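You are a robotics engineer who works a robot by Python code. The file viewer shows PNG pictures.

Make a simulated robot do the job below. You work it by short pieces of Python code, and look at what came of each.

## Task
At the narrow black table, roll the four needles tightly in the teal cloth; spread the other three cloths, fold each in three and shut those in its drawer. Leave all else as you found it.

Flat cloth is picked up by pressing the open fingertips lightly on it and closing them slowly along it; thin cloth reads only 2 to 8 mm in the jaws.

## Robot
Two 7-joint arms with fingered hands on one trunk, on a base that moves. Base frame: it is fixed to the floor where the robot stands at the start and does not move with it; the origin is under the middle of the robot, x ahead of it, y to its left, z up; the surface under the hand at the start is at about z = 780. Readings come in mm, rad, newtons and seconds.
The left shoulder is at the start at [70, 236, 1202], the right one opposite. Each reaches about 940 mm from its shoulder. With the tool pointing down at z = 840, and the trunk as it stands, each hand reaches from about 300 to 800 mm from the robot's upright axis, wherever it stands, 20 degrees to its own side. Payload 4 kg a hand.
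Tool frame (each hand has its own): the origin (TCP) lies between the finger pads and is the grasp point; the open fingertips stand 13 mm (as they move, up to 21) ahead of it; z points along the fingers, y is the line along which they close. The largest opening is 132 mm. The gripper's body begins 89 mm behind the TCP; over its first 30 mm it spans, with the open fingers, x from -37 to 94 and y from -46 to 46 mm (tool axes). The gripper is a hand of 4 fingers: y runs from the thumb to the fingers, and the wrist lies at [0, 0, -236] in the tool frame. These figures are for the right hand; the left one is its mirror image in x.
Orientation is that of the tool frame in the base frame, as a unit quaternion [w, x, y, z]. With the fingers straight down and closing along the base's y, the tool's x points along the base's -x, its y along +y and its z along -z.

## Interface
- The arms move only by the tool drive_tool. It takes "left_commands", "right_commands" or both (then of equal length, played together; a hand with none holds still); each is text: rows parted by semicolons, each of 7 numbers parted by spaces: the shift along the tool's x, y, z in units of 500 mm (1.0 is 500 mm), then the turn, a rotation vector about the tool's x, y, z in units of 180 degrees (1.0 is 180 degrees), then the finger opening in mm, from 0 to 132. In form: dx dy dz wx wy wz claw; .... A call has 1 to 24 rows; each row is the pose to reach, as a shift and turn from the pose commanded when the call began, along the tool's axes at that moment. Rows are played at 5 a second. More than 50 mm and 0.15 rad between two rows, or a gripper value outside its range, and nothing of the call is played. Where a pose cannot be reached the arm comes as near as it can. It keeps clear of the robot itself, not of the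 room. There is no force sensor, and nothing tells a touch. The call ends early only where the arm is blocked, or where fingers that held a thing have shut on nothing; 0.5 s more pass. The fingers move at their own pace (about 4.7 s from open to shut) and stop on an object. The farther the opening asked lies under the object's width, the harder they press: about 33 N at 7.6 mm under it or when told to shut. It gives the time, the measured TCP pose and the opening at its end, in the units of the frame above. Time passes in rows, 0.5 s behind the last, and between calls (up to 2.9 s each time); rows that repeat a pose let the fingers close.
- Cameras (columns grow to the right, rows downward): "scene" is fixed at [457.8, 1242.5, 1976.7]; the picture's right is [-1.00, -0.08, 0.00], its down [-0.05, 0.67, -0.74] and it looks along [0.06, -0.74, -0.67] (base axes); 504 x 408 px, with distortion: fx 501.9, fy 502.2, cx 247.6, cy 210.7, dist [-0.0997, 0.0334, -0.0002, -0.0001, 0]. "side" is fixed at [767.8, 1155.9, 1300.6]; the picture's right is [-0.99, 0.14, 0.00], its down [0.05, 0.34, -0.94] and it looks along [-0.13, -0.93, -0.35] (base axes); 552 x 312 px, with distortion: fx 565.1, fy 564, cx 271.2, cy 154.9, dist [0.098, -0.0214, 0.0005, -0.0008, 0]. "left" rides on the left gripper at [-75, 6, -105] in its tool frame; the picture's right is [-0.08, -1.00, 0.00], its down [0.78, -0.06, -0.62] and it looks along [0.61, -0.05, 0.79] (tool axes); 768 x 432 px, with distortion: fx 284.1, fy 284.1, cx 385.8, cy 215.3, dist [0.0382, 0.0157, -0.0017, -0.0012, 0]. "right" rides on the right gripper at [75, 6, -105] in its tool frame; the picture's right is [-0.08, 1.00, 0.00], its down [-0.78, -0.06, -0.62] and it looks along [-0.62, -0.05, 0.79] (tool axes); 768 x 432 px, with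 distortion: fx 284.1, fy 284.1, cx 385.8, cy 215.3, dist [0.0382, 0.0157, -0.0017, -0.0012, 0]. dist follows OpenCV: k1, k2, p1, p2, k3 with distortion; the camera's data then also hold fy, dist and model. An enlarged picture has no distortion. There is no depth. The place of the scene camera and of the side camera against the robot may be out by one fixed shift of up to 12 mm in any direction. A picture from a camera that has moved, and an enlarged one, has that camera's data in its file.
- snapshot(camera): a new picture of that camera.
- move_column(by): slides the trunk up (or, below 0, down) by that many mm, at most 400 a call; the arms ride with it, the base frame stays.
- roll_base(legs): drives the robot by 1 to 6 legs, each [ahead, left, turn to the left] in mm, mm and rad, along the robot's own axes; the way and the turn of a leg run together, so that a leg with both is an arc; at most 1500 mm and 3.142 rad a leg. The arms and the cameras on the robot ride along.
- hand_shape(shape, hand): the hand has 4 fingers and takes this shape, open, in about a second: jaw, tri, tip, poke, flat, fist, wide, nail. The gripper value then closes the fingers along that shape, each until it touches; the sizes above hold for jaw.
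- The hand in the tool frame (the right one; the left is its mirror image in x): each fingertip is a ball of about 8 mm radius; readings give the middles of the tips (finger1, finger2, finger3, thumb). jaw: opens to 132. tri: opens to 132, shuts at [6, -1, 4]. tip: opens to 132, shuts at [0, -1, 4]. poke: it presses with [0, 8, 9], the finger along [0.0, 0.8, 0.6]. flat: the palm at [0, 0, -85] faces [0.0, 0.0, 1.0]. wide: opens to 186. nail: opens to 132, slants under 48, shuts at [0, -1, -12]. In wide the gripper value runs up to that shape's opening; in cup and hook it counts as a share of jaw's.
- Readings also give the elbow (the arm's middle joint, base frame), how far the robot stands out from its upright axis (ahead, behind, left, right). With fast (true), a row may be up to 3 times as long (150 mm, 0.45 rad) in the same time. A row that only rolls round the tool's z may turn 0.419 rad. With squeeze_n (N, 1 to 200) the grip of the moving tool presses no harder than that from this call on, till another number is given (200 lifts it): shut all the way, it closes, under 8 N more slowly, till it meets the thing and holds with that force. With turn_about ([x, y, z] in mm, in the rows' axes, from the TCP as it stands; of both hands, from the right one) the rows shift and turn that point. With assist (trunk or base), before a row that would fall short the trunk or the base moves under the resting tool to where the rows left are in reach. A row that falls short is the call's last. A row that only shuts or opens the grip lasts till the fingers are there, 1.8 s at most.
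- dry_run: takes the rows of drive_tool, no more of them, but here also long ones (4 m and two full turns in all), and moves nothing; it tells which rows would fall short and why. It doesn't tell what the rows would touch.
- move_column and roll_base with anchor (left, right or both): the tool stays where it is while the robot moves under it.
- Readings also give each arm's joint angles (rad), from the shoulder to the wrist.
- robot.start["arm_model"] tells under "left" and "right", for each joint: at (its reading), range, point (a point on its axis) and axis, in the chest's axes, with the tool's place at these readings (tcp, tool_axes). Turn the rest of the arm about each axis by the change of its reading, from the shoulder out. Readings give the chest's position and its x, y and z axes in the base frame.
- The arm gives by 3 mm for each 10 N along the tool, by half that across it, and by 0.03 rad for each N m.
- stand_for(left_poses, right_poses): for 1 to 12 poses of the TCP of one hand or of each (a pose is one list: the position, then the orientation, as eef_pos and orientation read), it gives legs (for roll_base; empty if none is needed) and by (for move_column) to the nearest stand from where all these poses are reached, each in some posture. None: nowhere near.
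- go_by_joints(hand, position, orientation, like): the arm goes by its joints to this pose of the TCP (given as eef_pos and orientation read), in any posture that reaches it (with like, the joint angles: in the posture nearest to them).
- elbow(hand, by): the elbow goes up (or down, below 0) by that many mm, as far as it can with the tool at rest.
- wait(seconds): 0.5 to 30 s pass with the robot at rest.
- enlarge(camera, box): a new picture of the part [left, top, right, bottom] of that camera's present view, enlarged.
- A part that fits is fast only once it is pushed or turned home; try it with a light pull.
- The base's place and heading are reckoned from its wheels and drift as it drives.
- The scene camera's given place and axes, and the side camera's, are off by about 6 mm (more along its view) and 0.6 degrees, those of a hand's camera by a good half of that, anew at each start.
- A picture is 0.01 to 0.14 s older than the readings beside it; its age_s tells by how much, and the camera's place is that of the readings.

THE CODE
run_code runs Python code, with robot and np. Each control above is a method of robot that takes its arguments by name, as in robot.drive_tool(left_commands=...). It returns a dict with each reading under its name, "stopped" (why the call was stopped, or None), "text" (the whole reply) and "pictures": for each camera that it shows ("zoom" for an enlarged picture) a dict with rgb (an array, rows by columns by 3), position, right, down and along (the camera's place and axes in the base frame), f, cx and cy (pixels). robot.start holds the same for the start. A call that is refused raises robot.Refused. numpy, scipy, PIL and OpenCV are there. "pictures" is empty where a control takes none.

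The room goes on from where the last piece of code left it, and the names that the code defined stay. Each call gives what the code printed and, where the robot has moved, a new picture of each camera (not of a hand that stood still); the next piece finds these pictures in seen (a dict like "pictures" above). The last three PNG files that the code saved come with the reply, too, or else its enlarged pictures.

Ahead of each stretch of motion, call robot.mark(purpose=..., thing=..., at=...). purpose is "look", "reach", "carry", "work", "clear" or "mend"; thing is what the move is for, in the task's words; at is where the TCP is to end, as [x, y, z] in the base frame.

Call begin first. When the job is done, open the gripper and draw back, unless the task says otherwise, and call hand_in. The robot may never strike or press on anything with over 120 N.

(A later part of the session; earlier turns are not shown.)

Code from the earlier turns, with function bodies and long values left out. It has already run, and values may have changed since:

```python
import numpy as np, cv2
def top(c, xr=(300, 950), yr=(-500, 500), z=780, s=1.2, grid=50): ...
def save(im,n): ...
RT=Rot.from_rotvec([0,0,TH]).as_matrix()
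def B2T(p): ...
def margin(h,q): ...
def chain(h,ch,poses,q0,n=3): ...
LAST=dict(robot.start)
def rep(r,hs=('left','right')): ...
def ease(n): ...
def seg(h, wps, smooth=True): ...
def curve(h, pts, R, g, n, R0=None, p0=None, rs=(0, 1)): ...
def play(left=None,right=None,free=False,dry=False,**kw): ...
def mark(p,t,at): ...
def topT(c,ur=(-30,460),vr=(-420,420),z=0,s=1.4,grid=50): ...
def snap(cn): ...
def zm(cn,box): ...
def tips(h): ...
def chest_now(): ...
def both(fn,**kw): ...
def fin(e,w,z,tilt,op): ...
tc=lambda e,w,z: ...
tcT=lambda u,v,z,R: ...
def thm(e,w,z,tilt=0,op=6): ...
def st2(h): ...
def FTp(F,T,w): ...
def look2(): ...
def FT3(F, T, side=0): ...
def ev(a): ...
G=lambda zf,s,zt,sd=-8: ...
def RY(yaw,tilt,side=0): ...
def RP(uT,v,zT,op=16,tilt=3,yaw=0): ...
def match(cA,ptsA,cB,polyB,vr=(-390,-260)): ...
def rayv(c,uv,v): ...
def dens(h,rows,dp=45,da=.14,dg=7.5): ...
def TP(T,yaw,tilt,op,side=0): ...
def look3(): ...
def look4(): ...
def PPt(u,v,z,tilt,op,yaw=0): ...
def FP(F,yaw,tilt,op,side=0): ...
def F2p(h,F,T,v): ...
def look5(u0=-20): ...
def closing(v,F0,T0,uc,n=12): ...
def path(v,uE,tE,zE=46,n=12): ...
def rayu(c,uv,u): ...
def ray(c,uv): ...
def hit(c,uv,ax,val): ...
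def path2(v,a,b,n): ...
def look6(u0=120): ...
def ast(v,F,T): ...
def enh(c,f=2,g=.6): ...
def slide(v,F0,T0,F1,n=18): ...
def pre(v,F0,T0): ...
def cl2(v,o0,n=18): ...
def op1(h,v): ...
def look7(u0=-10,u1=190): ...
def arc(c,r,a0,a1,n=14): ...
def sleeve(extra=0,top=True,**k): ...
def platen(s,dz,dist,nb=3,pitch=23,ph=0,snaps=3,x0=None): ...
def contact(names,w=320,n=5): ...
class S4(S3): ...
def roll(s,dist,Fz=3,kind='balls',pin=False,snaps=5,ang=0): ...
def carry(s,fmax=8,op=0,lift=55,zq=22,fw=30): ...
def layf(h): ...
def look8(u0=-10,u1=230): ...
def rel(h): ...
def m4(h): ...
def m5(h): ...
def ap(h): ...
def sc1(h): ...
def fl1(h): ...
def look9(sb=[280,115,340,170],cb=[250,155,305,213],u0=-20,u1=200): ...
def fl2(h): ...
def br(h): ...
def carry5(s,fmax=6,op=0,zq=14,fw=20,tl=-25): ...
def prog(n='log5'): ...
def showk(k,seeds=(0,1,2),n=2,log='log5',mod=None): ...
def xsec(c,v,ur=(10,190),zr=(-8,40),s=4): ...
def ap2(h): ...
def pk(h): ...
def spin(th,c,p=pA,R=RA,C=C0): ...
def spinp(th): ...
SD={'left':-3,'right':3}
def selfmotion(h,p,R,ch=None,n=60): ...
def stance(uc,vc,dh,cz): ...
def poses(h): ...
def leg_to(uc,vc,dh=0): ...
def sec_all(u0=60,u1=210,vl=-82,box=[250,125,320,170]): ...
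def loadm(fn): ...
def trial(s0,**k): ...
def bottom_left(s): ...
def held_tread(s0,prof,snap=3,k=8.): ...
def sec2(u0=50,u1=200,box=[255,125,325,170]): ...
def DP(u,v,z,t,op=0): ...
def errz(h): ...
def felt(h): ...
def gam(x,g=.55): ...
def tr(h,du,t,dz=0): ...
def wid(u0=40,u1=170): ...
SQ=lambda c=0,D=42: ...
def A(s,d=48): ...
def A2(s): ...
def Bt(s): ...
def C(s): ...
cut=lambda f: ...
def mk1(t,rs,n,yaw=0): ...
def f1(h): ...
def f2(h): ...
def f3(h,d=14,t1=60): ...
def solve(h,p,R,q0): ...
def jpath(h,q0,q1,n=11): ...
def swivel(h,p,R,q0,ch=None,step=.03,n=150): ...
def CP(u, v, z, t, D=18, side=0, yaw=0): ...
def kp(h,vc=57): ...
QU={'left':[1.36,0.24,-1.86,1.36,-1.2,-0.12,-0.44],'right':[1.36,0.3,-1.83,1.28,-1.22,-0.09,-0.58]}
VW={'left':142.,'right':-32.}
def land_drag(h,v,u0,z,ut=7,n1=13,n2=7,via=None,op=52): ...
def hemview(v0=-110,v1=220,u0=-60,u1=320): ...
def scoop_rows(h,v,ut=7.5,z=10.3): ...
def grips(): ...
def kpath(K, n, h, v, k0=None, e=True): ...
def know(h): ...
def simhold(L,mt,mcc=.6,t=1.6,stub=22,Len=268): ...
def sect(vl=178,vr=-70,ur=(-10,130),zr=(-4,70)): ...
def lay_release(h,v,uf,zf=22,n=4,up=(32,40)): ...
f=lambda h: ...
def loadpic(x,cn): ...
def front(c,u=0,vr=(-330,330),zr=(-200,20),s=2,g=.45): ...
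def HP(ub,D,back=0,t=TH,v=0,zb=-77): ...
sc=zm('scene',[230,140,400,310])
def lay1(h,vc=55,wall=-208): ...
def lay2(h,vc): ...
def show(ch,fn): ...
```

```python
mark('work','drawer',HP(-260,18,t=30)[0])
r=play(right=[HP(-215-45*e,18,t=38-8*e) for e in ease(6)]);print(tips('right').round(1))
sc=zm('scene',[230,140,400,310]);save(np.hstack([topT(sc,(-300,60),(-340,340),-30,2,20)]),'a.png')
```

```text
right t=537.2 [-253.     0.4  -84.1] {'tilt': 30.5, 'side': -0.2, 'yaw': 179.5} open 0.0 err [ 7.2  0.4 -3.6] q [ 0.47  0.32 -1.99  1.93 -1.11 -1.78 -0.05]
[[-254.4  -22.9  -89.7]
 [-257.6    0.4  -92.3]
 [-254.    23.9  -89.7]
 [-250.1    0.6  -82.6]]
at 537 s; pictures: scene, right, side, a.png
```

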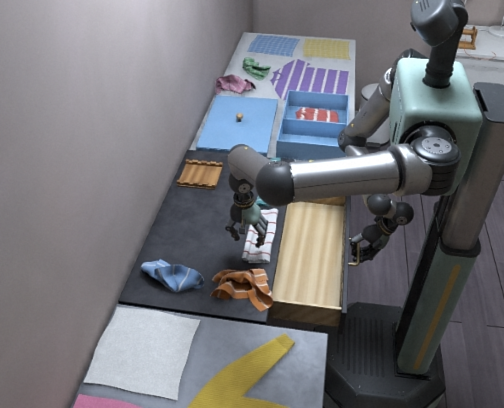

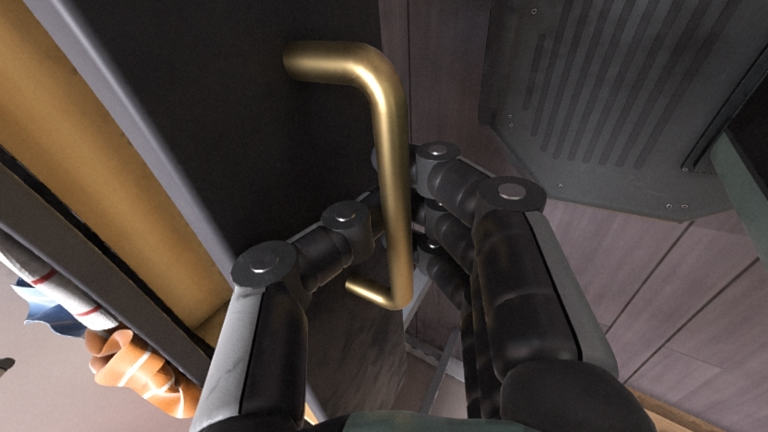

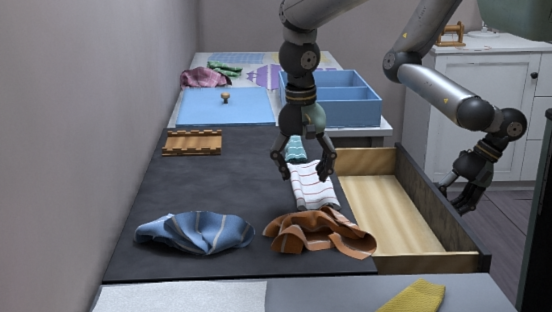

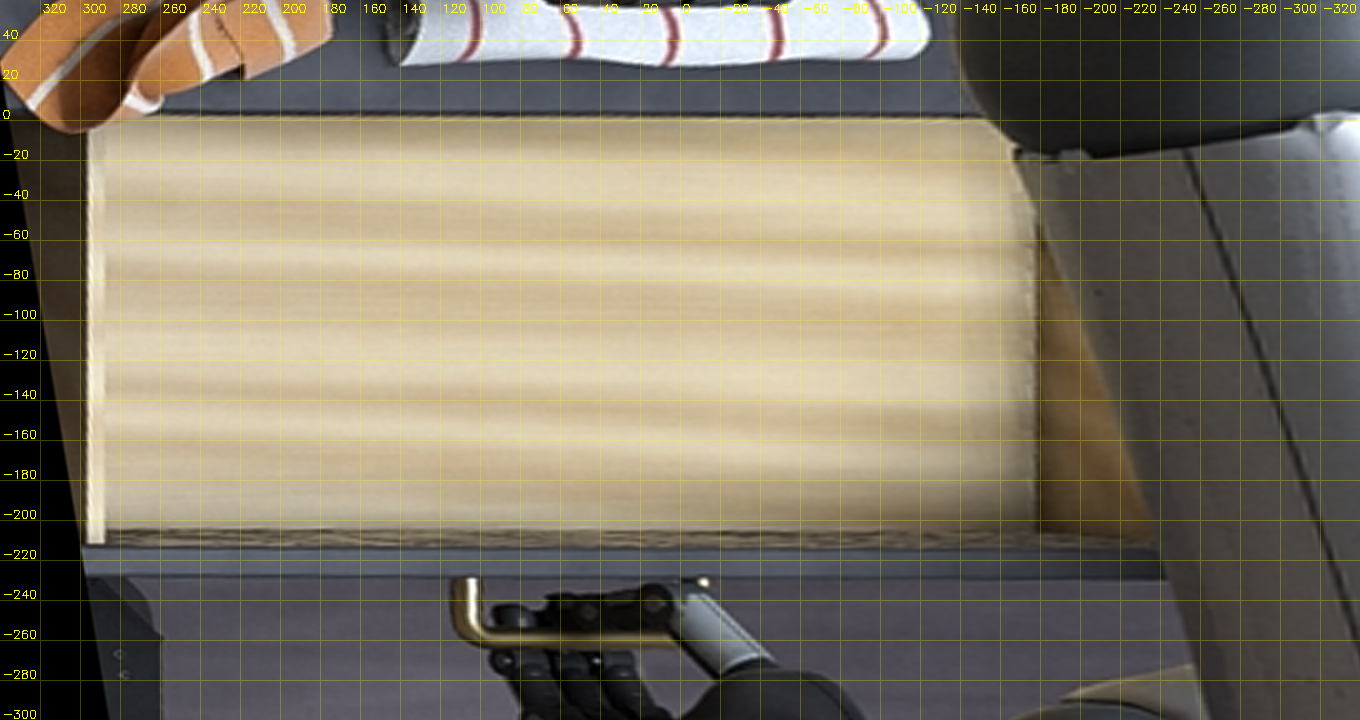

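```python
rr=[HP(-261+d,D,t=30) for d,D in((3,28),(2,33),(1,36),(0,36))]
p0,R0,_=rr[-1]
pl=TP([71,-32,52],0,6,62,3)
a=curve('right',[HP(-261,36,32,t=30)[0],[-272,-4,-5],[-235,-12,38],[-100,-28,62],pl[0]],pl[1],18,20,p0=p0,R0=R0,rs=(.4,1))
a=[(p,R,18 if i<6 else 62) for i,(p,R,g) in enumerate(a)]
rr+=a
pl=TP([71,142,52],0,6,62,-3)
ll=seg('left',[(None,None,None,14)])+curve('left',[pl[0]],pl[1],62,10)
play(left=ll,right=rr,dry=True);print([x[0].round() for x in rr])
```

```text
{'left': array([8.604, 0.017]), 'right': array([26.868,  0.035])} 24
every row is in reach
left fingertips at the last pose, as now bent (base frame): [[454.0, 146.0, 839.0], [452.0, 123.0, 840.0], [450.0, 100.0, 841.0], [520.0, 118.0, 848.0]]
right fingertips at the last pose, as now bent (base frame): [[468.0, -76.0, 845.0], [466.0, -53.0, 845.0], [472.0, -30.0, 847.0], [476.0, -54.0, 851.0]]
[array([-258.,    0.,  -81.]), array([-259.,    0.,  -81.]), array([-260.,    0.,  -81.]), array([-261.,    0.,  -81.]), array([-269.,    0.,  -71.]), array([-276.,    0.,  -58.]), array([-277.,   -0.,  -42.]), array([-275.,   -2.,  -23.]), array([-272.,   -4.,   -3.]), array([-261.,   -7.,   17.]), array([-242.,  -11.,   34.]), array([-223.,  -14.,   42.]), array([-200.,  -17.,   49.]), array([-175.,  -21.,   55.]), array([-149.,  -24.,   59.]), array([-123.,  -27.,   61.]), array([-98., -28.,  62.]), array([-75., -29.,  62.]), array([-53., -30.,  61.]), array([-32., -31.,  60.]), array([-13., -31.,  58.]), array([  4., -32.,  56.]), array([ 18., -32.,  54.]), array([ 30., -32.,  52.])]
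at 537 s; pictures: scene, side
```

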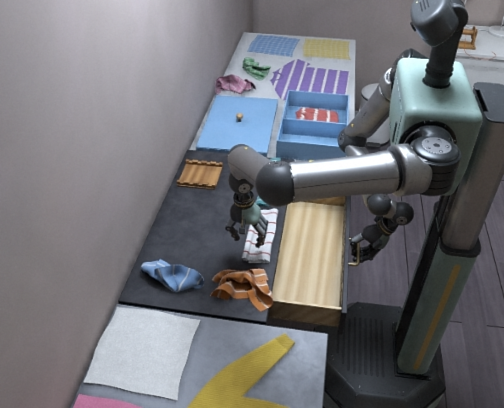

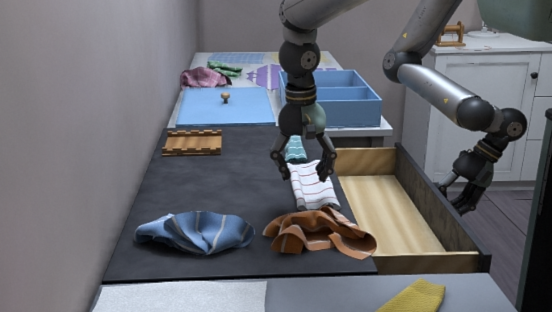

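```python
mark('clear','drawer handle',rr[-1][0])
r=play(left=ll,right=rr,squeeze_n=10);print(B2T(LAST['right_elbow']).round())
sc=zm('scene',[230,140,400,310]);save(np.hstack([topT(sc,(-300,130),(-200,300),-30,2,20)]),'a.png')
```

```text
left t=543.2 [ 29.7 141.4  51.5] {'tilt': 5.7, 'side': -3.1, 'yaw': -179.6} open 60.8 err [-0.1 -0.6 -0.2] q [ 1.51  0.44 -2.01  1.91 -1.08 -0.3  -0.14]
right t=543.2 [ 30.4 -33.   52.2] {'tilt': 6.0, 'side': 2.9, 'yaw': 179.8} open 61.3 err [ 0.6 -1.1  0.5] q [ 0.01 -0.04 -0.33  1.98 -0.06 -1.88 -2.76]
[-314. -157.  170.]
at 543 s; pictures: scene, right, left, side, a.png
```

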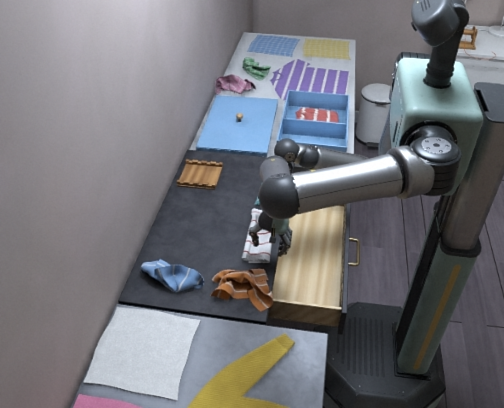

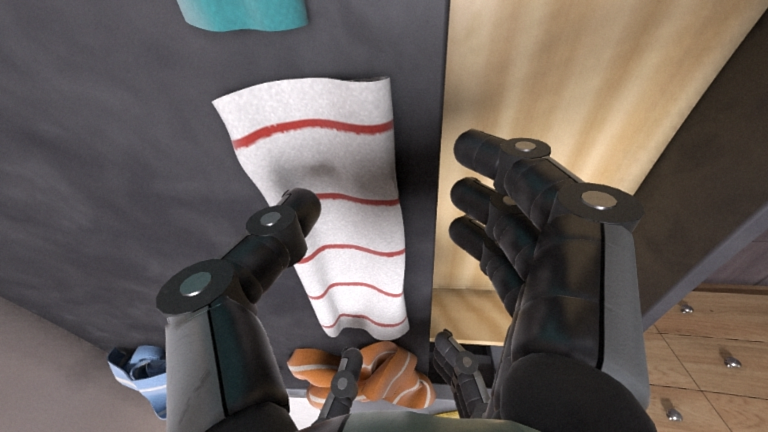

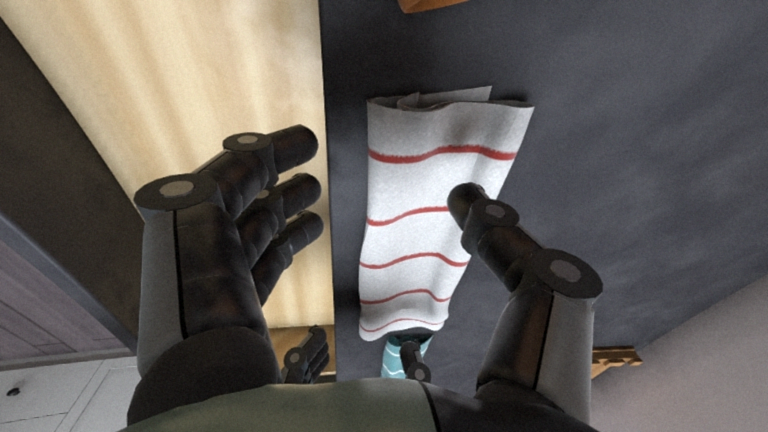

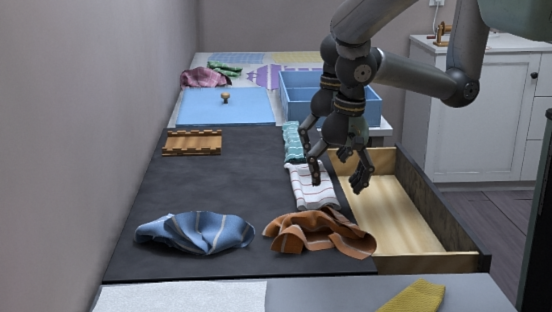

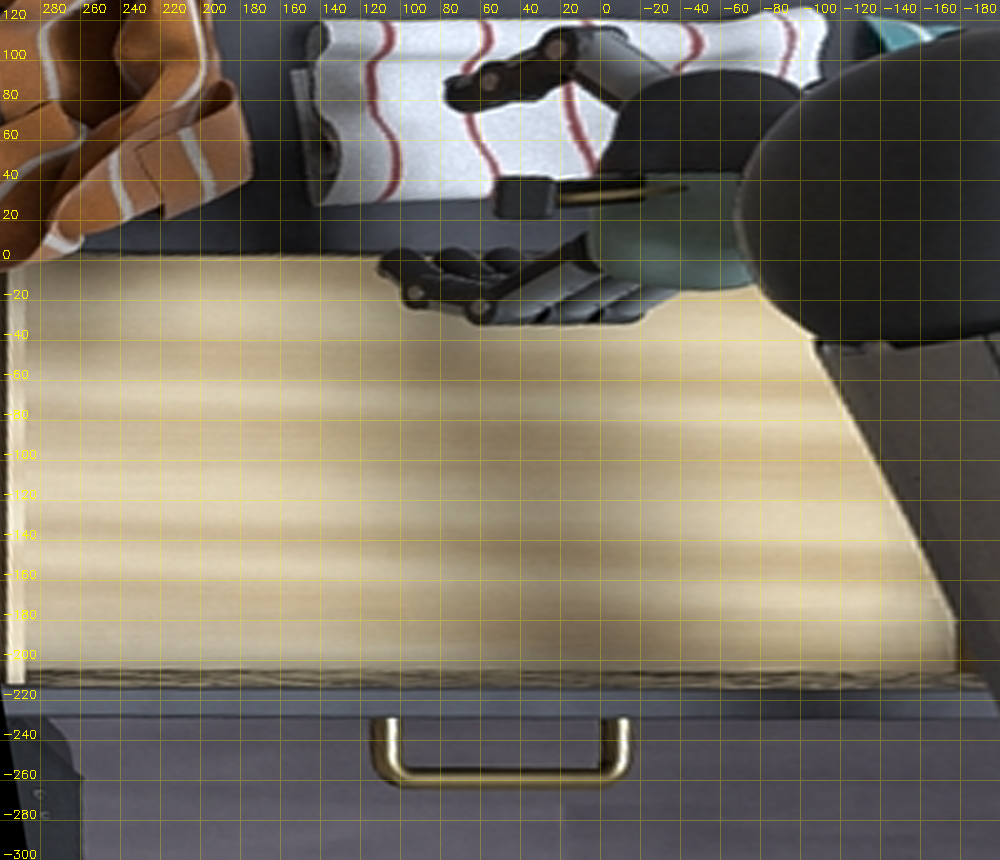

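```python
q0=LAST['right_joint angles']
for D,t in((80,26),(88,35),(84,42),(68,52)):
    p,R,g=TP([7,-32,13],0,t,D-18,3)
    c=chain('right',chest_now(),[TP([71-64*s,-32,13],0,2+(t-2)*s,62,3)[:2] for s in np.linspace(0,1,6)],q0)
    o=swivel('right',p,R,c[-1][0],n=250)
    print(D,t,c[-1][0].round(2),'minmargin',round(min(a[2] for a in o),2),o[-1][0].round(2),o[-1][1].round(), [round(a[2],2) for a in o[::15]])
# drawer floor from the two hand cameras
cl=snap('left');cr=snap('right');save(np.vstack([enh(zm('left',[200,280,400,400]),1,.8),enh(zm('right',[380,240,580,360]),1,.8)]),'z.png')
```

```text
80 26 [ 0.18  0.62 -0.97  2.13 -0.66 -1.38 -1.37] minmargin 0.19 [ 1.45  0.22 -2.35  2.11 -0.95 -0.94  0.25] [  -5. -234.  450.] [np.float64(0.38), np.float64(0.4), np.float64(0.26), np.float64(0.19), np.float64(0.22), np.float64(0.31), np.float64(0.33)]
88 35 [ 0.92  0.66 -1.98  2.13 -0.17 -1.37 -1.05] minmargin 0.0 [ 1.47 -0.09 -2.56  2.08 -1.09 -1.07  0.72] [  -4. -131.  450.] [np.float64(0.39), np.float64(0.39), np.float64(0.41), np.float64(0.43), np.float64(0.3), np.float64(0.13)]
84 42 [ 1.17  0.41 -2.3   2.09 -0.43 -1.45 -0.45] minmargin -1.01 [-0.76 -0.97  0.14  2.09 -0.12 -0.59 -4.01] [-459.  105.  346.] [np.float64(0.25), np.float64(0.16), np.float64(0.08), np.float64(0.02), np.float64(-0.02), np.float64(-0.03), np.float64(-0.09), np.float64(-0.09), np.float64(0.01), np.float64(0.13), np.float64(0.09), np.float64(-0.06), np.float64(-0.21), np.float64(-0.38), np.float64(-0.56), np.float64(-0.73), np.float64(-0.91)]
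68 52 [ 1.07  0.28 -2.27  1.96 -0.99 -1.66  0.13] minmargin -3.54 [-0.26 -0.52 -6.1   1.68  3.14 -2.67 -0.5 ] [-391.  -11.  210.] [np.float64(0.3), np.float64(0.16), np.float64(0.03), np.float64(-0.09), np.float64(-0.21), np.float64(-0.32), np.float64(-0.44), np.float64(-0.58), np.float64(-0.78), np.float64(-1.04), np.float64(-1.35), np.float64(-1.68), np.float64(-2.02), np.float64(-2.37), np.float64(-2.71), np.float64(-3.05), np.float64(-3.36)]
at 543 s; pictures: z.png
```

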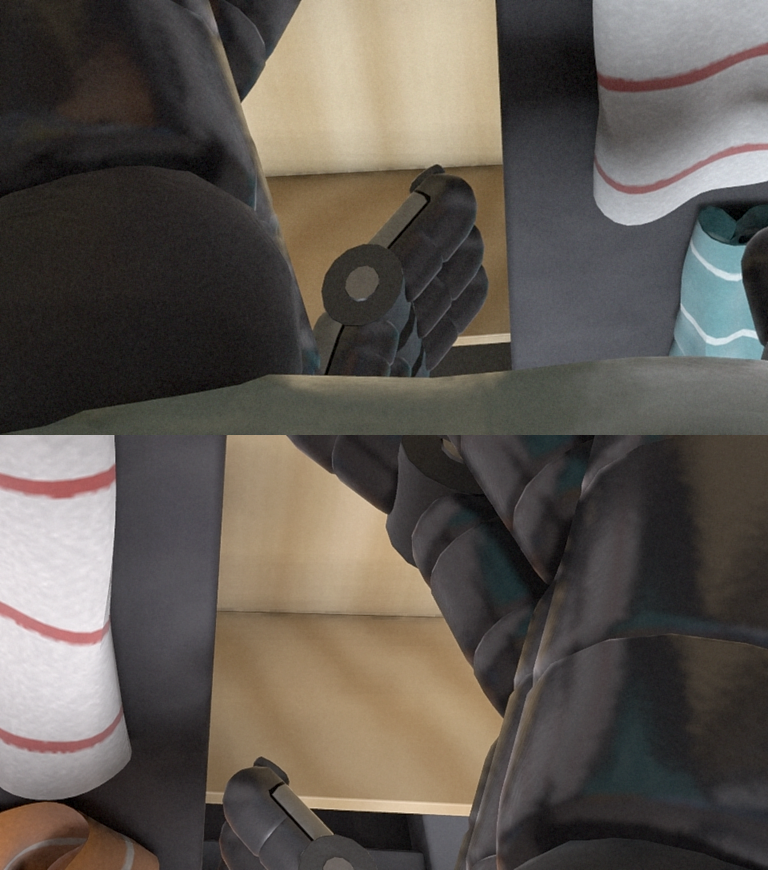

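```python
zr_=zm('right',[380,240,580,360]);zl_=zm('left',[200,280,400,400]);print(zr_['rgb'].shape,zl_['rgb'].shape)
Ps=B2T(sc['position']);print(Ps)
def vz(c,uv):
    P,d=ray(c,uv);P=B2T(P);d=d[0]@RT;return P,d
def inter(P1,d1,P2,d2):
    s=np.linalg.solve(np.array([[d1[1],-d2[1]],[d1[2],-d2[2]]]),(P2-P1)[1:]);return (P1+d1*s[0]).round(1)
top=top
A=vz(zr_,(340,362));print('left wall top',inter(*A,Ps,np.array([-50,287.5,-30])-Ps))
for vw in(283,287):print('floor',hit(zr_,(340,179),1,vw))
A=vz(zl_,(350,173));print('right floor line',inter(*A,Ps,np.array([-50,-178,-30])-Ps), hit(zl_,(350,173),1,-285),hit(zl_,(490,335),1,-285))
```

```text
(435, 768, 3) (435, 768, 3)
[ -93.818 1248.085 1184.318]
left wall top [-44.3 280.  -39.5]
floor [ -53.9  283.  -122.9]
floor [ -54.6  287.  -125.7]
right floor line [ -83.9 -278.6 -115.7] [ -85.2 -285.  -119.1] [ -12.8 -285.   -37.9]
at 543 s; pictures: 1262_zoom.png, 1263_zoom.png
```

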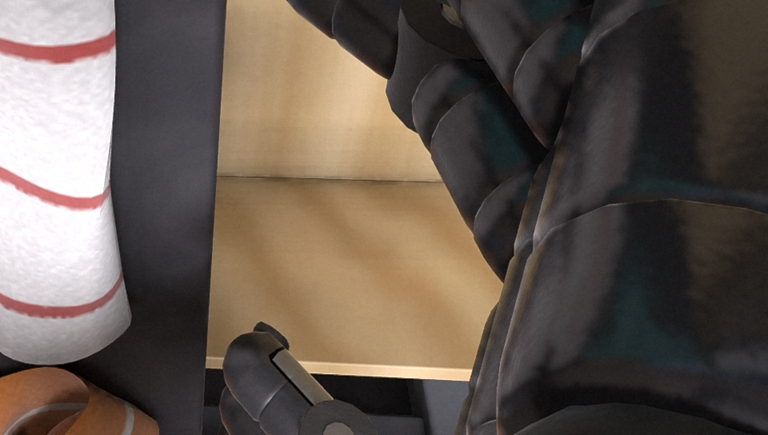

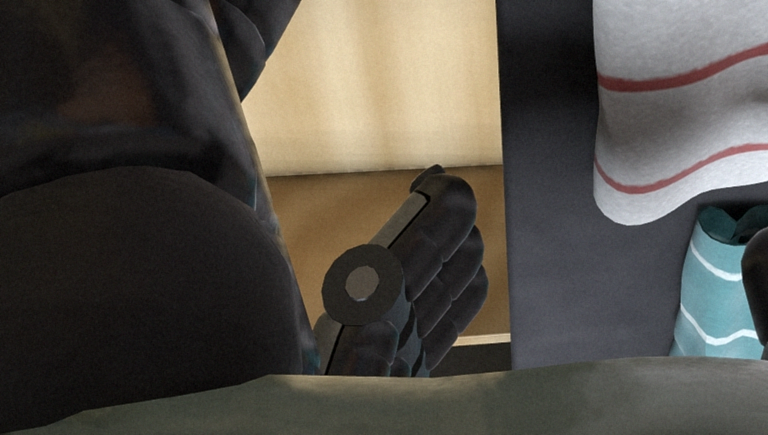

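```python
def land_drag2(h,v,u0,z,ut=7,n1=6,n2=9,op=62,t1=26):
    s=SD[h];p1,R1,_=TP([u0,v,z],0,3,op,s)
    rows=curve(h,[p1],R1,op,n1);rows.append(rows[-1])
    for e in ease(n2): rows.append(TP([u0+(ut-u0)*e,v,z],0,3+(t1-3)*e,op,s))
    return rows
mark('reach','white cloth',[-30,142,0])
r=both(lambda h:land_drag2(h,VW[h],70,12.8),squeeze_n=10)
for h in('left','right'):print(h,tips(h).round(1))
sect(ur=(-60,80),zr=(-30,40))
```

```text
left t=546.8 [-31.8 139.9  -0.9] {'tilt': 26.0, 'side': -2.9, 'yaw': -178.7} open 62.1 err [-0.2 -1.3  0.7] q [ 1.32  0.35 -2.18  2.09 -1.05 -1.    0.11]
right t=546.8 [-30.4 -34.    0.1] {'tilt': 26.4, 'side': 3.1, 'yaw': 178.5} open 61.8 err [ 1.3 -2.7  1.7] q [ 0.09  0.62 -1.03  2.14  0.12 -1.38 -2.09]
left [[-63.7 161.8 -24.1]
 [-63.7 138.7 -21.6]
 [-64.2 116.2 -22. ]
 [  7.  140.4  13.6]]
right [[-63.6 -56.  -23.7]
 [-62.7 -33.  -23.1]
 [-62.3  -9.9 -21.4]
 [  7.9 -34.7  14.7]]
at 547 s; pictures: scene, right, left, side, x.png, a.png
```

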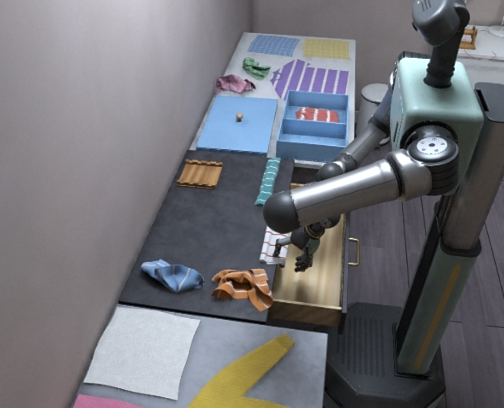

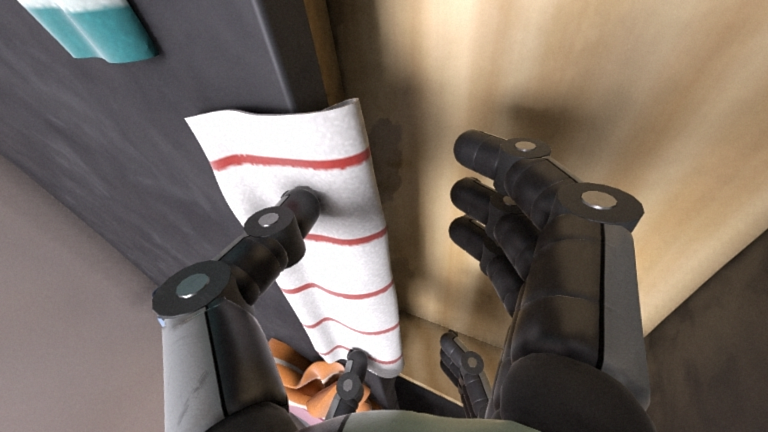

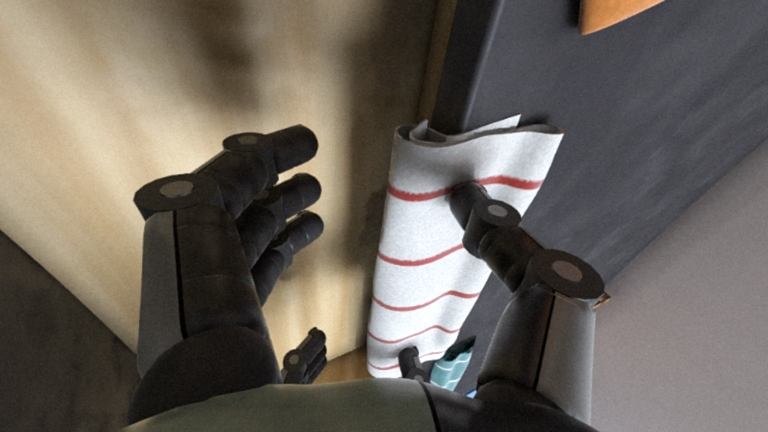

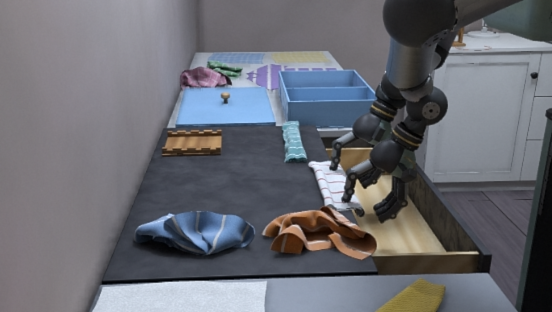

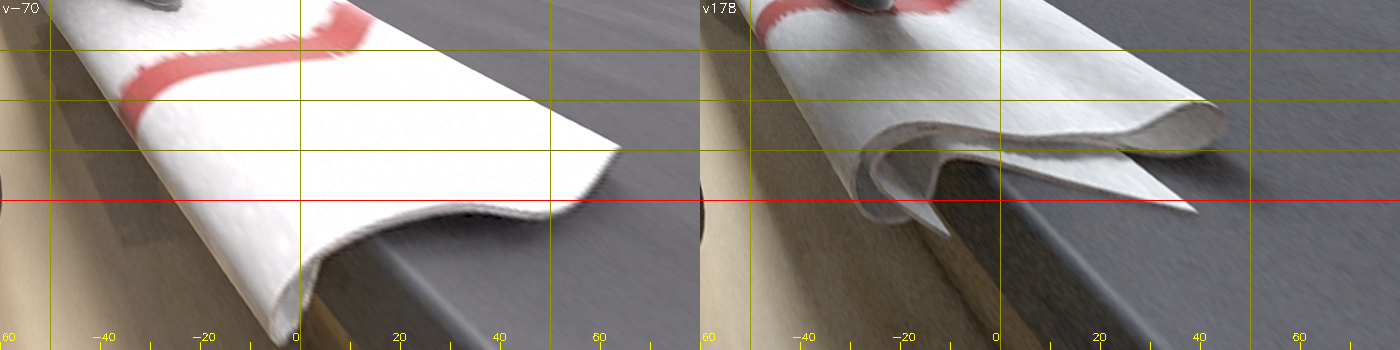

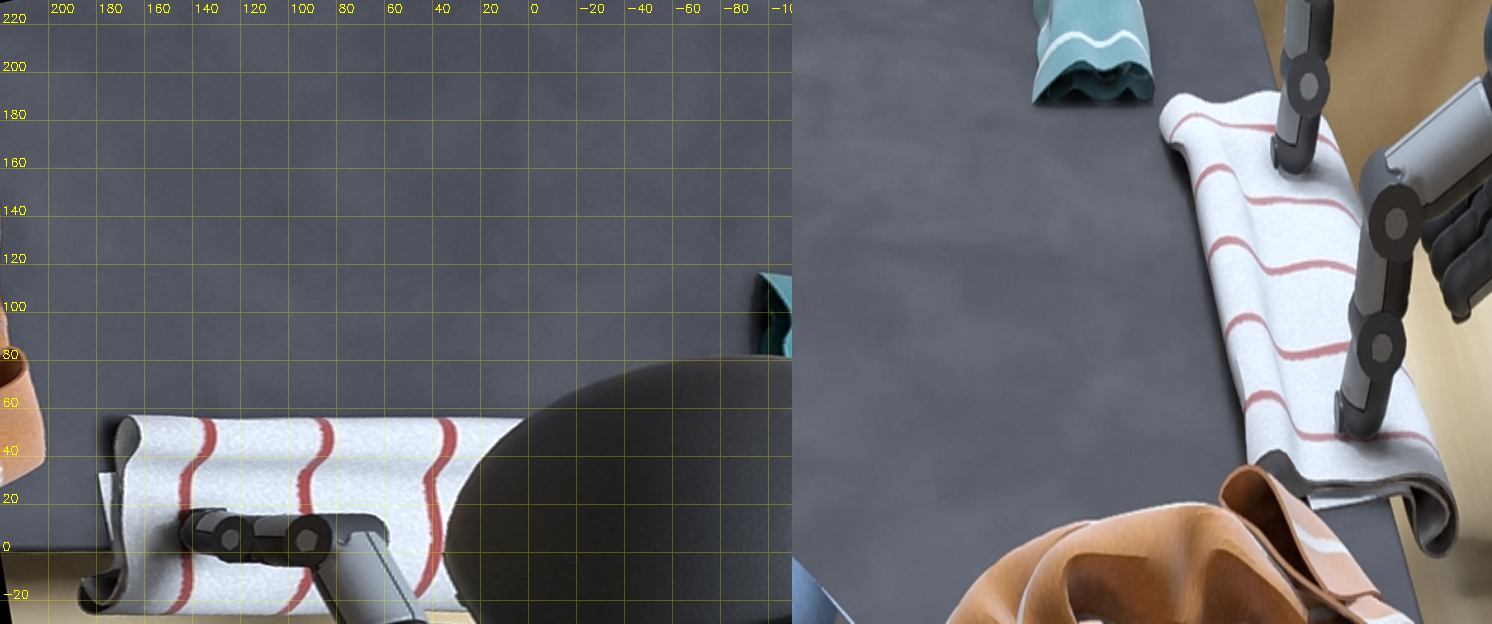

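```python
r=robot.elbow(hand='right',by=230);rep(r,['right']);print(B2T(LAST['right_elbow']).round(),B2T(LAST['left_elbow']).round())
SC2=[(80,33),(80,40),(79,46),(74,51),(68.5,55),(63,57),(57.5,58),(52,58),(46.5,57),(41,55),(36,52),(31,48),(27,43),(23,36),(20,29),(18,23),(18,21),(18,20)]
def scoop2(h,v,ut=7.5,z=13.2): return [TP([ut,v,z],0,t,D-18,SD[h]) for D,t in SC2]
both(lambda h:scoop2(h,VW[h]),dry=True)
```

```text
right t=550.2 [-31.4 -33.4  -1.2] {'tilt': 26.3, 'side': 3.1, 'yaw': 178.1} open 62.1 err [ 0.2 -2.1  0.4] q [ 1.04  0.53 -1.85  2.09 -1.16 -1.12 -0.14]
[ -78. -330.  352.] [-27. 386. 415.]
{'left': array([5.03 , 0.122]), 'right': array([5.03 , 0.122])} 18
every row is in reach
left fingertips at the last pose, as now bent (base frame): [[419.0, 148.0, 791.0], [418.0, 126.0, 793.0], [415.0, 103.0, 794.0], [492.0, 121.0, 821.0]]
right fingertips at the last pose, as now bent (base frame): [[404.0, -70.0, 793.0], [406.0, -47.0, 793.0], [408.0, -24.0, 795.0], [480.0, -55.0, 823.0]]
at 550 s; pictures: scene, side
```

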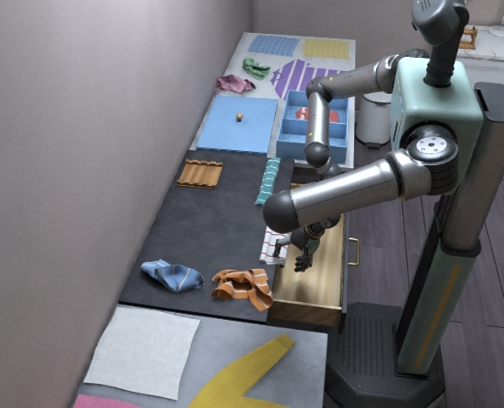

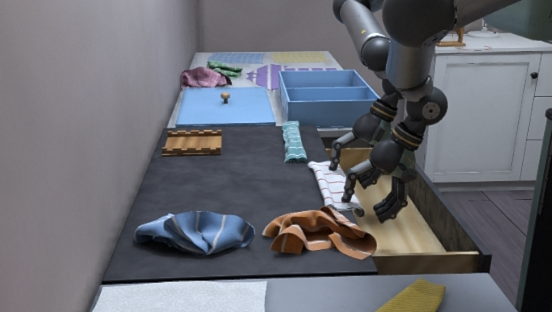

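```python
mark('reach','white cloth',[-2,142,14])
r=both(lambda h:scoop2(h,VW[h]),squeeze_n=10)
for h in('left','right'):print(h,tips(h).round(1))
sect(ur=(-60,80),zr=(-15,60))
```

```text
left t=554.3 [ -2.9 141.6  14.2] {'tilt': 20.0, 'side': -3.0, 'yaw': -179.0} open 7.6 err [ 0.4 -0.5  0.7] q [ 1.44  0.37 -2.18  2.06 -0.97 -0.75  0.02]
right t=554.3 [ -3.2 -34.2  14. ] {'tilt': 20.2, 'side': 3.1, 'yaw': 178.9} open 7.3 err [ 0.  -2.2  0.5] q [ 1.02  0.56 -1.64  2.03 -1.29 -0.92 -0.22]
left [[ -9.4 164.4   6. ]
 [-11.5 141.2   6.1]
 [ -8.9 118.    8.9]
 [  5.6 142.1  16.7]]
right [[ -7.4 -56.6   6.4]
 [ -9.9 -33.8   6.6]
 [ -7.5 -10.9   9.2]
 [  5.4 -34.6  15.9]]
at 554 s; pictures: scene, right, left, side, x.png, a.png
```

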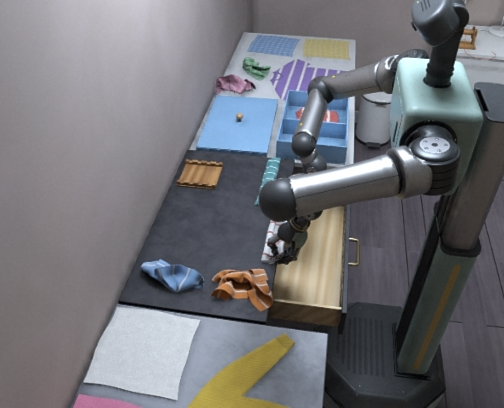

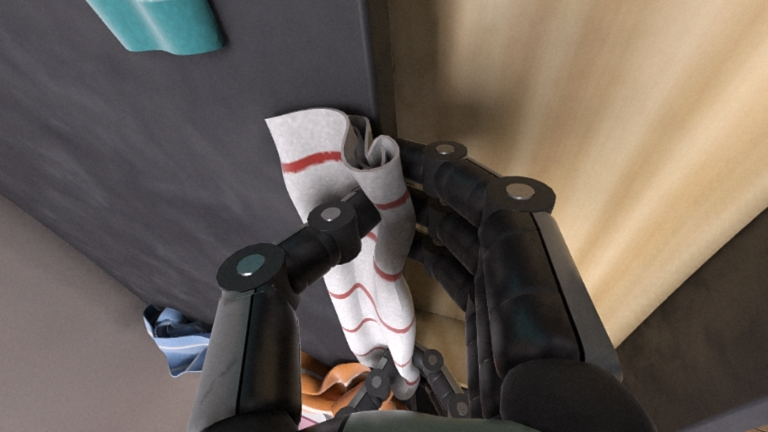

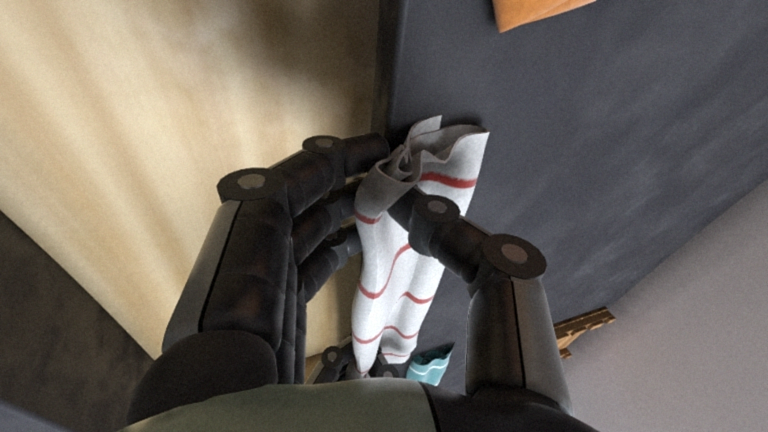

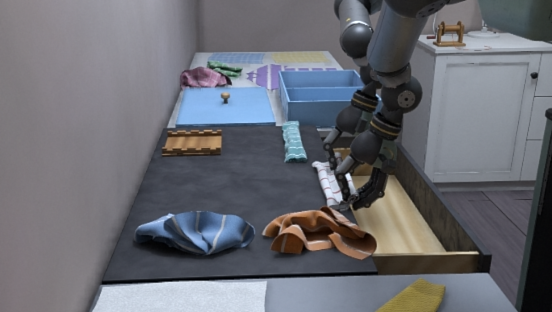

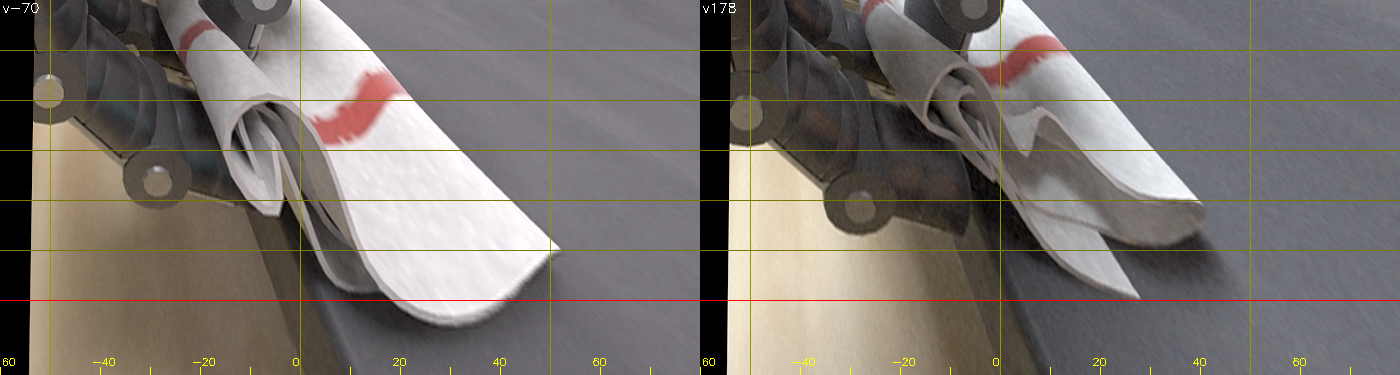

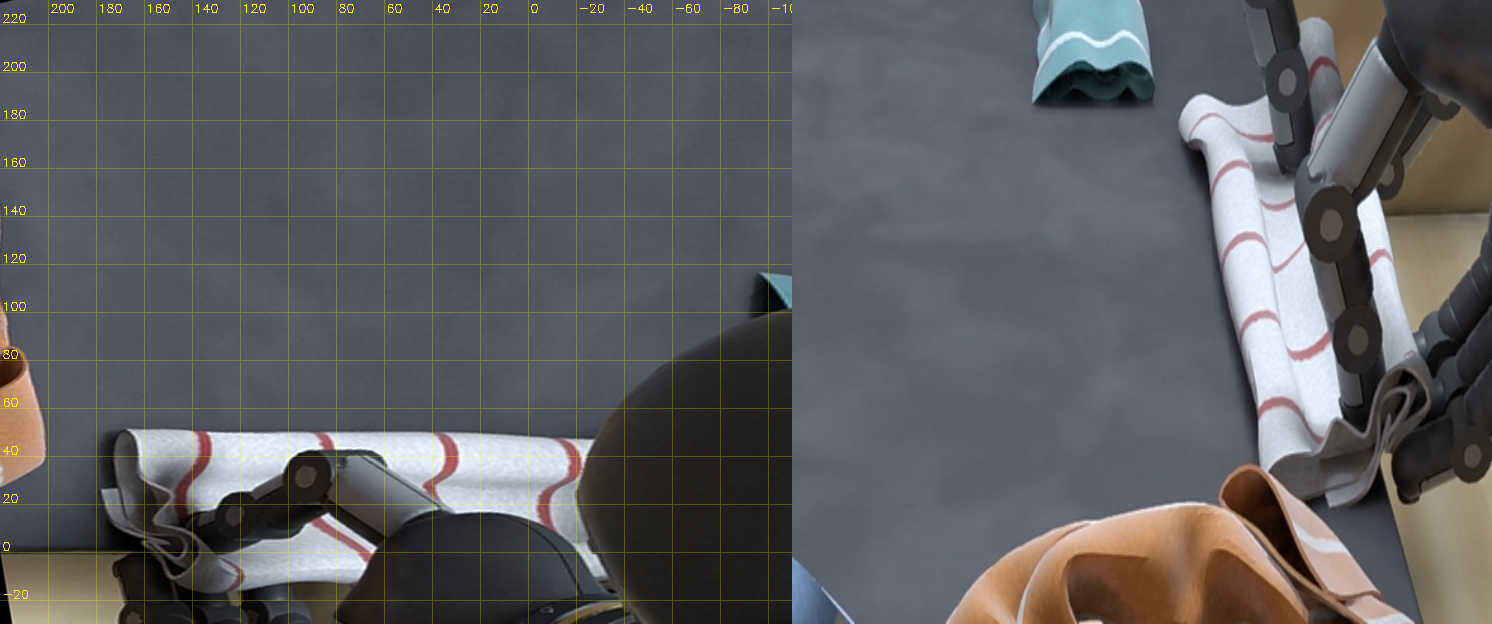

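```python
f=lambda h:kpath([know(h),(-20,28,16,18),(-70,36,6,18),(-130,18,-8,18),(-168,-20,-18,18),(-175,-52,-22,18)],17,h,VW[h])
both(f,dry=True)
```

```text
{'left': array([16.881,  0.067]), 'right': array([16.881,  0.067])} 17
every row is in reach
left fingertips at the last pose, as now bent (base frame): [[275.0, 162.0, 747.0], [270.0, 139.0, 749.0], [272.0, 116.0, 749.0], [290.0, 137.0, 745.0]]
right fingertips at the last pose, as now bent (base frame): [[261.0, -59.0, 748.0], [260.0, -36.0, 751.0], [265.0, -13.0, 751.0], [278.0, -37.0, 747.0]]
at 554 s; pictures: scene, side
```

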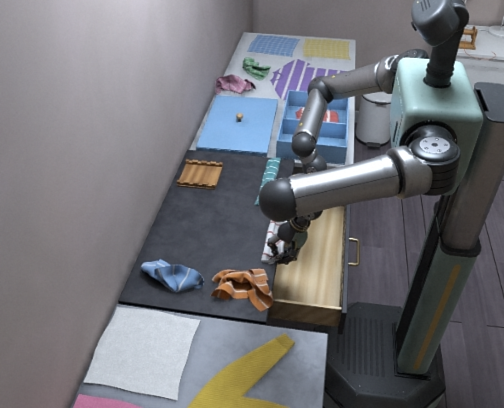

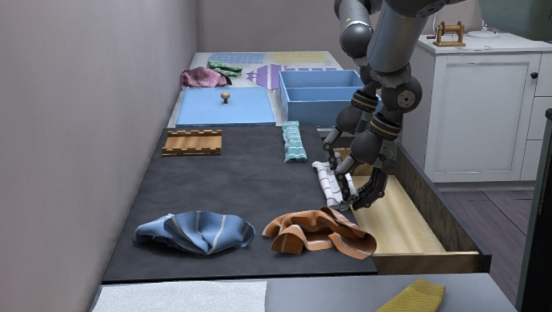

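```python
def shiftv(rows,dv,a=0,b=1):
    n=len(rows);s=np.clip((np.arange(1,n+1)/n-a)/(b-a),0,1);s=3*s*s-2*s**3
    return [(p+[0,dv*k,0],R,g) for (p,R,g),k in zip(rows,s)]
f=lambda h:shiftv(kpath([know(h),(-20,28,16,18),(-70,36,6,18),(-130,18,-8,18),(-168,-20,-18,18),(-175,-52,-22,18)],19,h,VW[h]),80,.25,.9)
r=both(f,dry=True)
if 'every row' in r['text']:
    mark('carry','white cloth',[-175,222,-48]);r=both(f);VD={h:VW[h]+80 for h in VW}
    cl=zm('left',[250,20,560,300]);cr=zm('right',[230,20,540,300])
    save(np.hstack([xsec(cr,10,(-230,-110),(-125,-10),5),xsec(cl,258,(-230,-110),(-125,-10),5)]),'x.png')
```

```text
{'left': array([17.685,  0.06 ]), 'right': array([17.682,  0.06 ])} 19
every row is in reach
left fingertips at the last pose, as now bent (base frame): [[282.0, 242.0, 747.0], [276.0, 219.0, 749.0], [279.0, 196.0, 749.0], [296.0, 217.0, 745.0]]
right fingertips at the last pose, as now bent (base frame): [[268.0, 21.0, 749.0], [267.0, 44.0, 751.0], [272.0, 67.0, 751.0], [285.0, 43.0, 747.0]]
left t=558.6 [-174.4  222.   -47.4] {'tilt': -22.3, 'side': -3.3, 'yaw': 178.6} open 7.3 err [-0.2 -0.2  0.1] q [ 1.26  0.61 -2.17  1.94 -0.98 -0.12 -0.32]
right t=558.6 [-174.1   46.2  -47.3] {'tilt': -22.0, 'side': 3.3, 'yaw': -178.7} open 6.5 err [ 0.1 -1.5  0.2] q [ 1.11  0.23 -1.94  1.74 -1.15 -0.13 -0.11]
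at 559 s; pictures: scene, right, left, side, x.png
```

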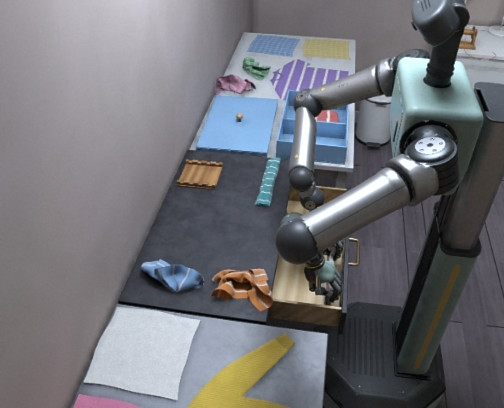

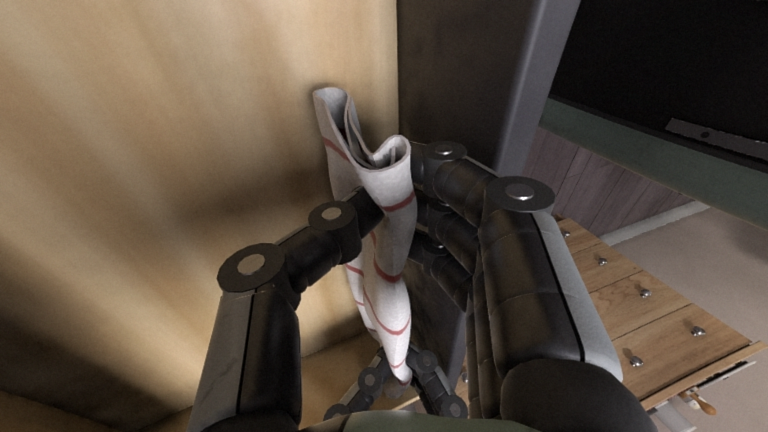

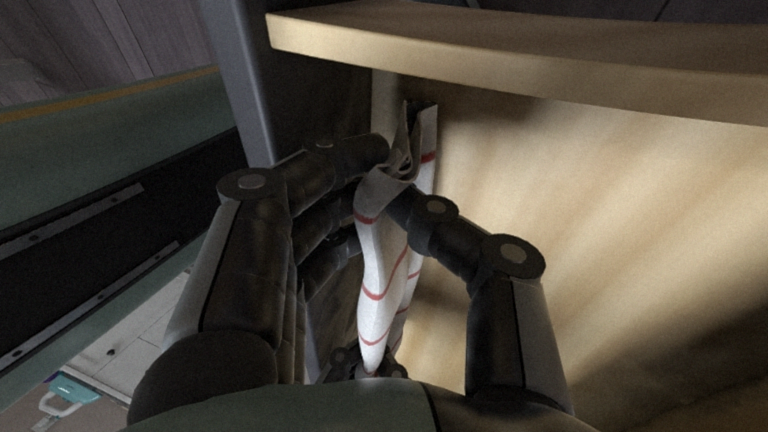

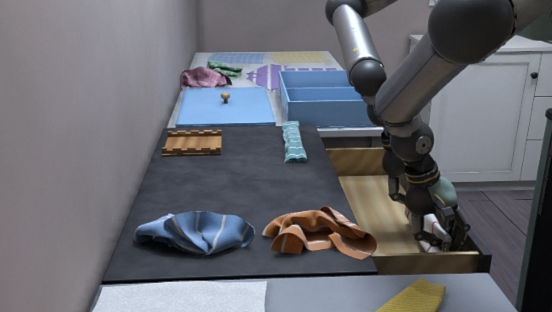

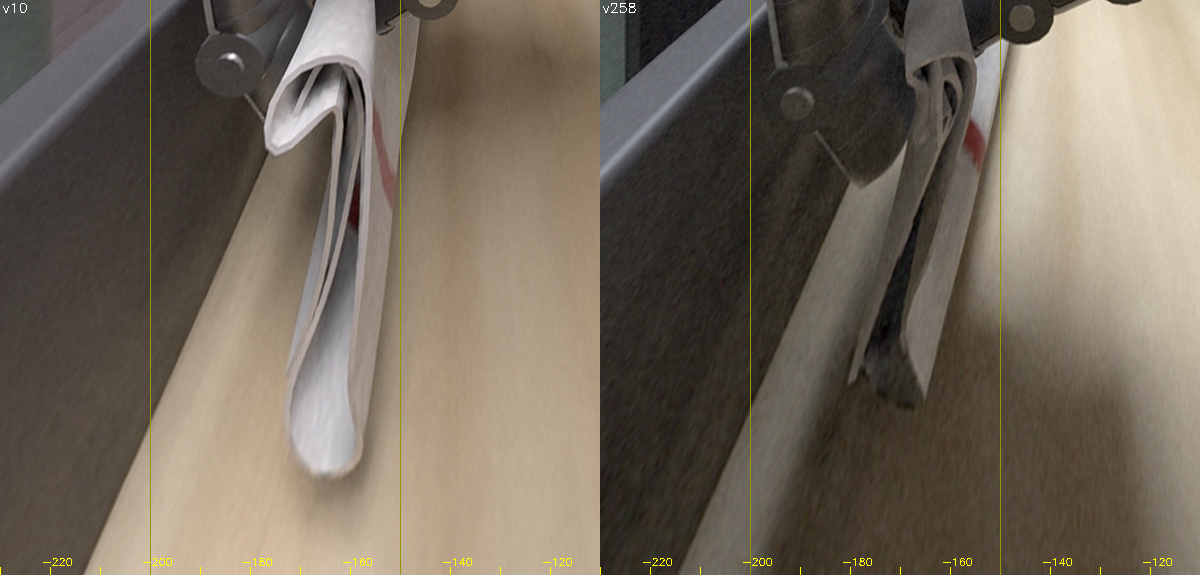

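```python
def f(h):
    a=kpath([know(h),(-174,-66,-22,18),(-162,-74,-22,18),(-146,-83,-22,18),(-133,-93,-22,18)],9,h,VD[h])
    b=kpath([(-133,-93,-22,18),(-140,-96,-22,18),(-159,-96,-22,18)],5,h,VD[h])
    return a+b
mark('carry','white cloth',[-159,222,-92]);r=both(f)
def dsec(vr,vl,ur=(-230,-80),zr=(-130,-40)):
    cl=zm('left',[180,20,560,300]);cr=zm('right',[230,20,600,300])
    save(np.hstack([xsec(cr,vr,ur,zr,5),xsec(cl,vl,ur,zr,5)]),'x.png')
dsec(10,258)
```

```text
left t=562.0 [-158.9  222.   -90.8] {'tilt': -22.1, 'side': -3.2, 'yaw': 178.5} open 7.3 err [-0.6 -0.3  0.7] q [ 1.18  0.55 -2.17  1.77 -0.93 -0.1  -0.41]
right t=562.0 [-157.7   46.6  -90.5] {'tilt': -22.0, 'side': 3.3, 'yaw': -178.7} open 6.5 err [ 0.5 -1.1  1. ] q [ 1.06  0.2  -1.97  1.56 -1.09 -0.12 -0.24]
at 562 s; pictures: scene, right, left, side, x.png
```

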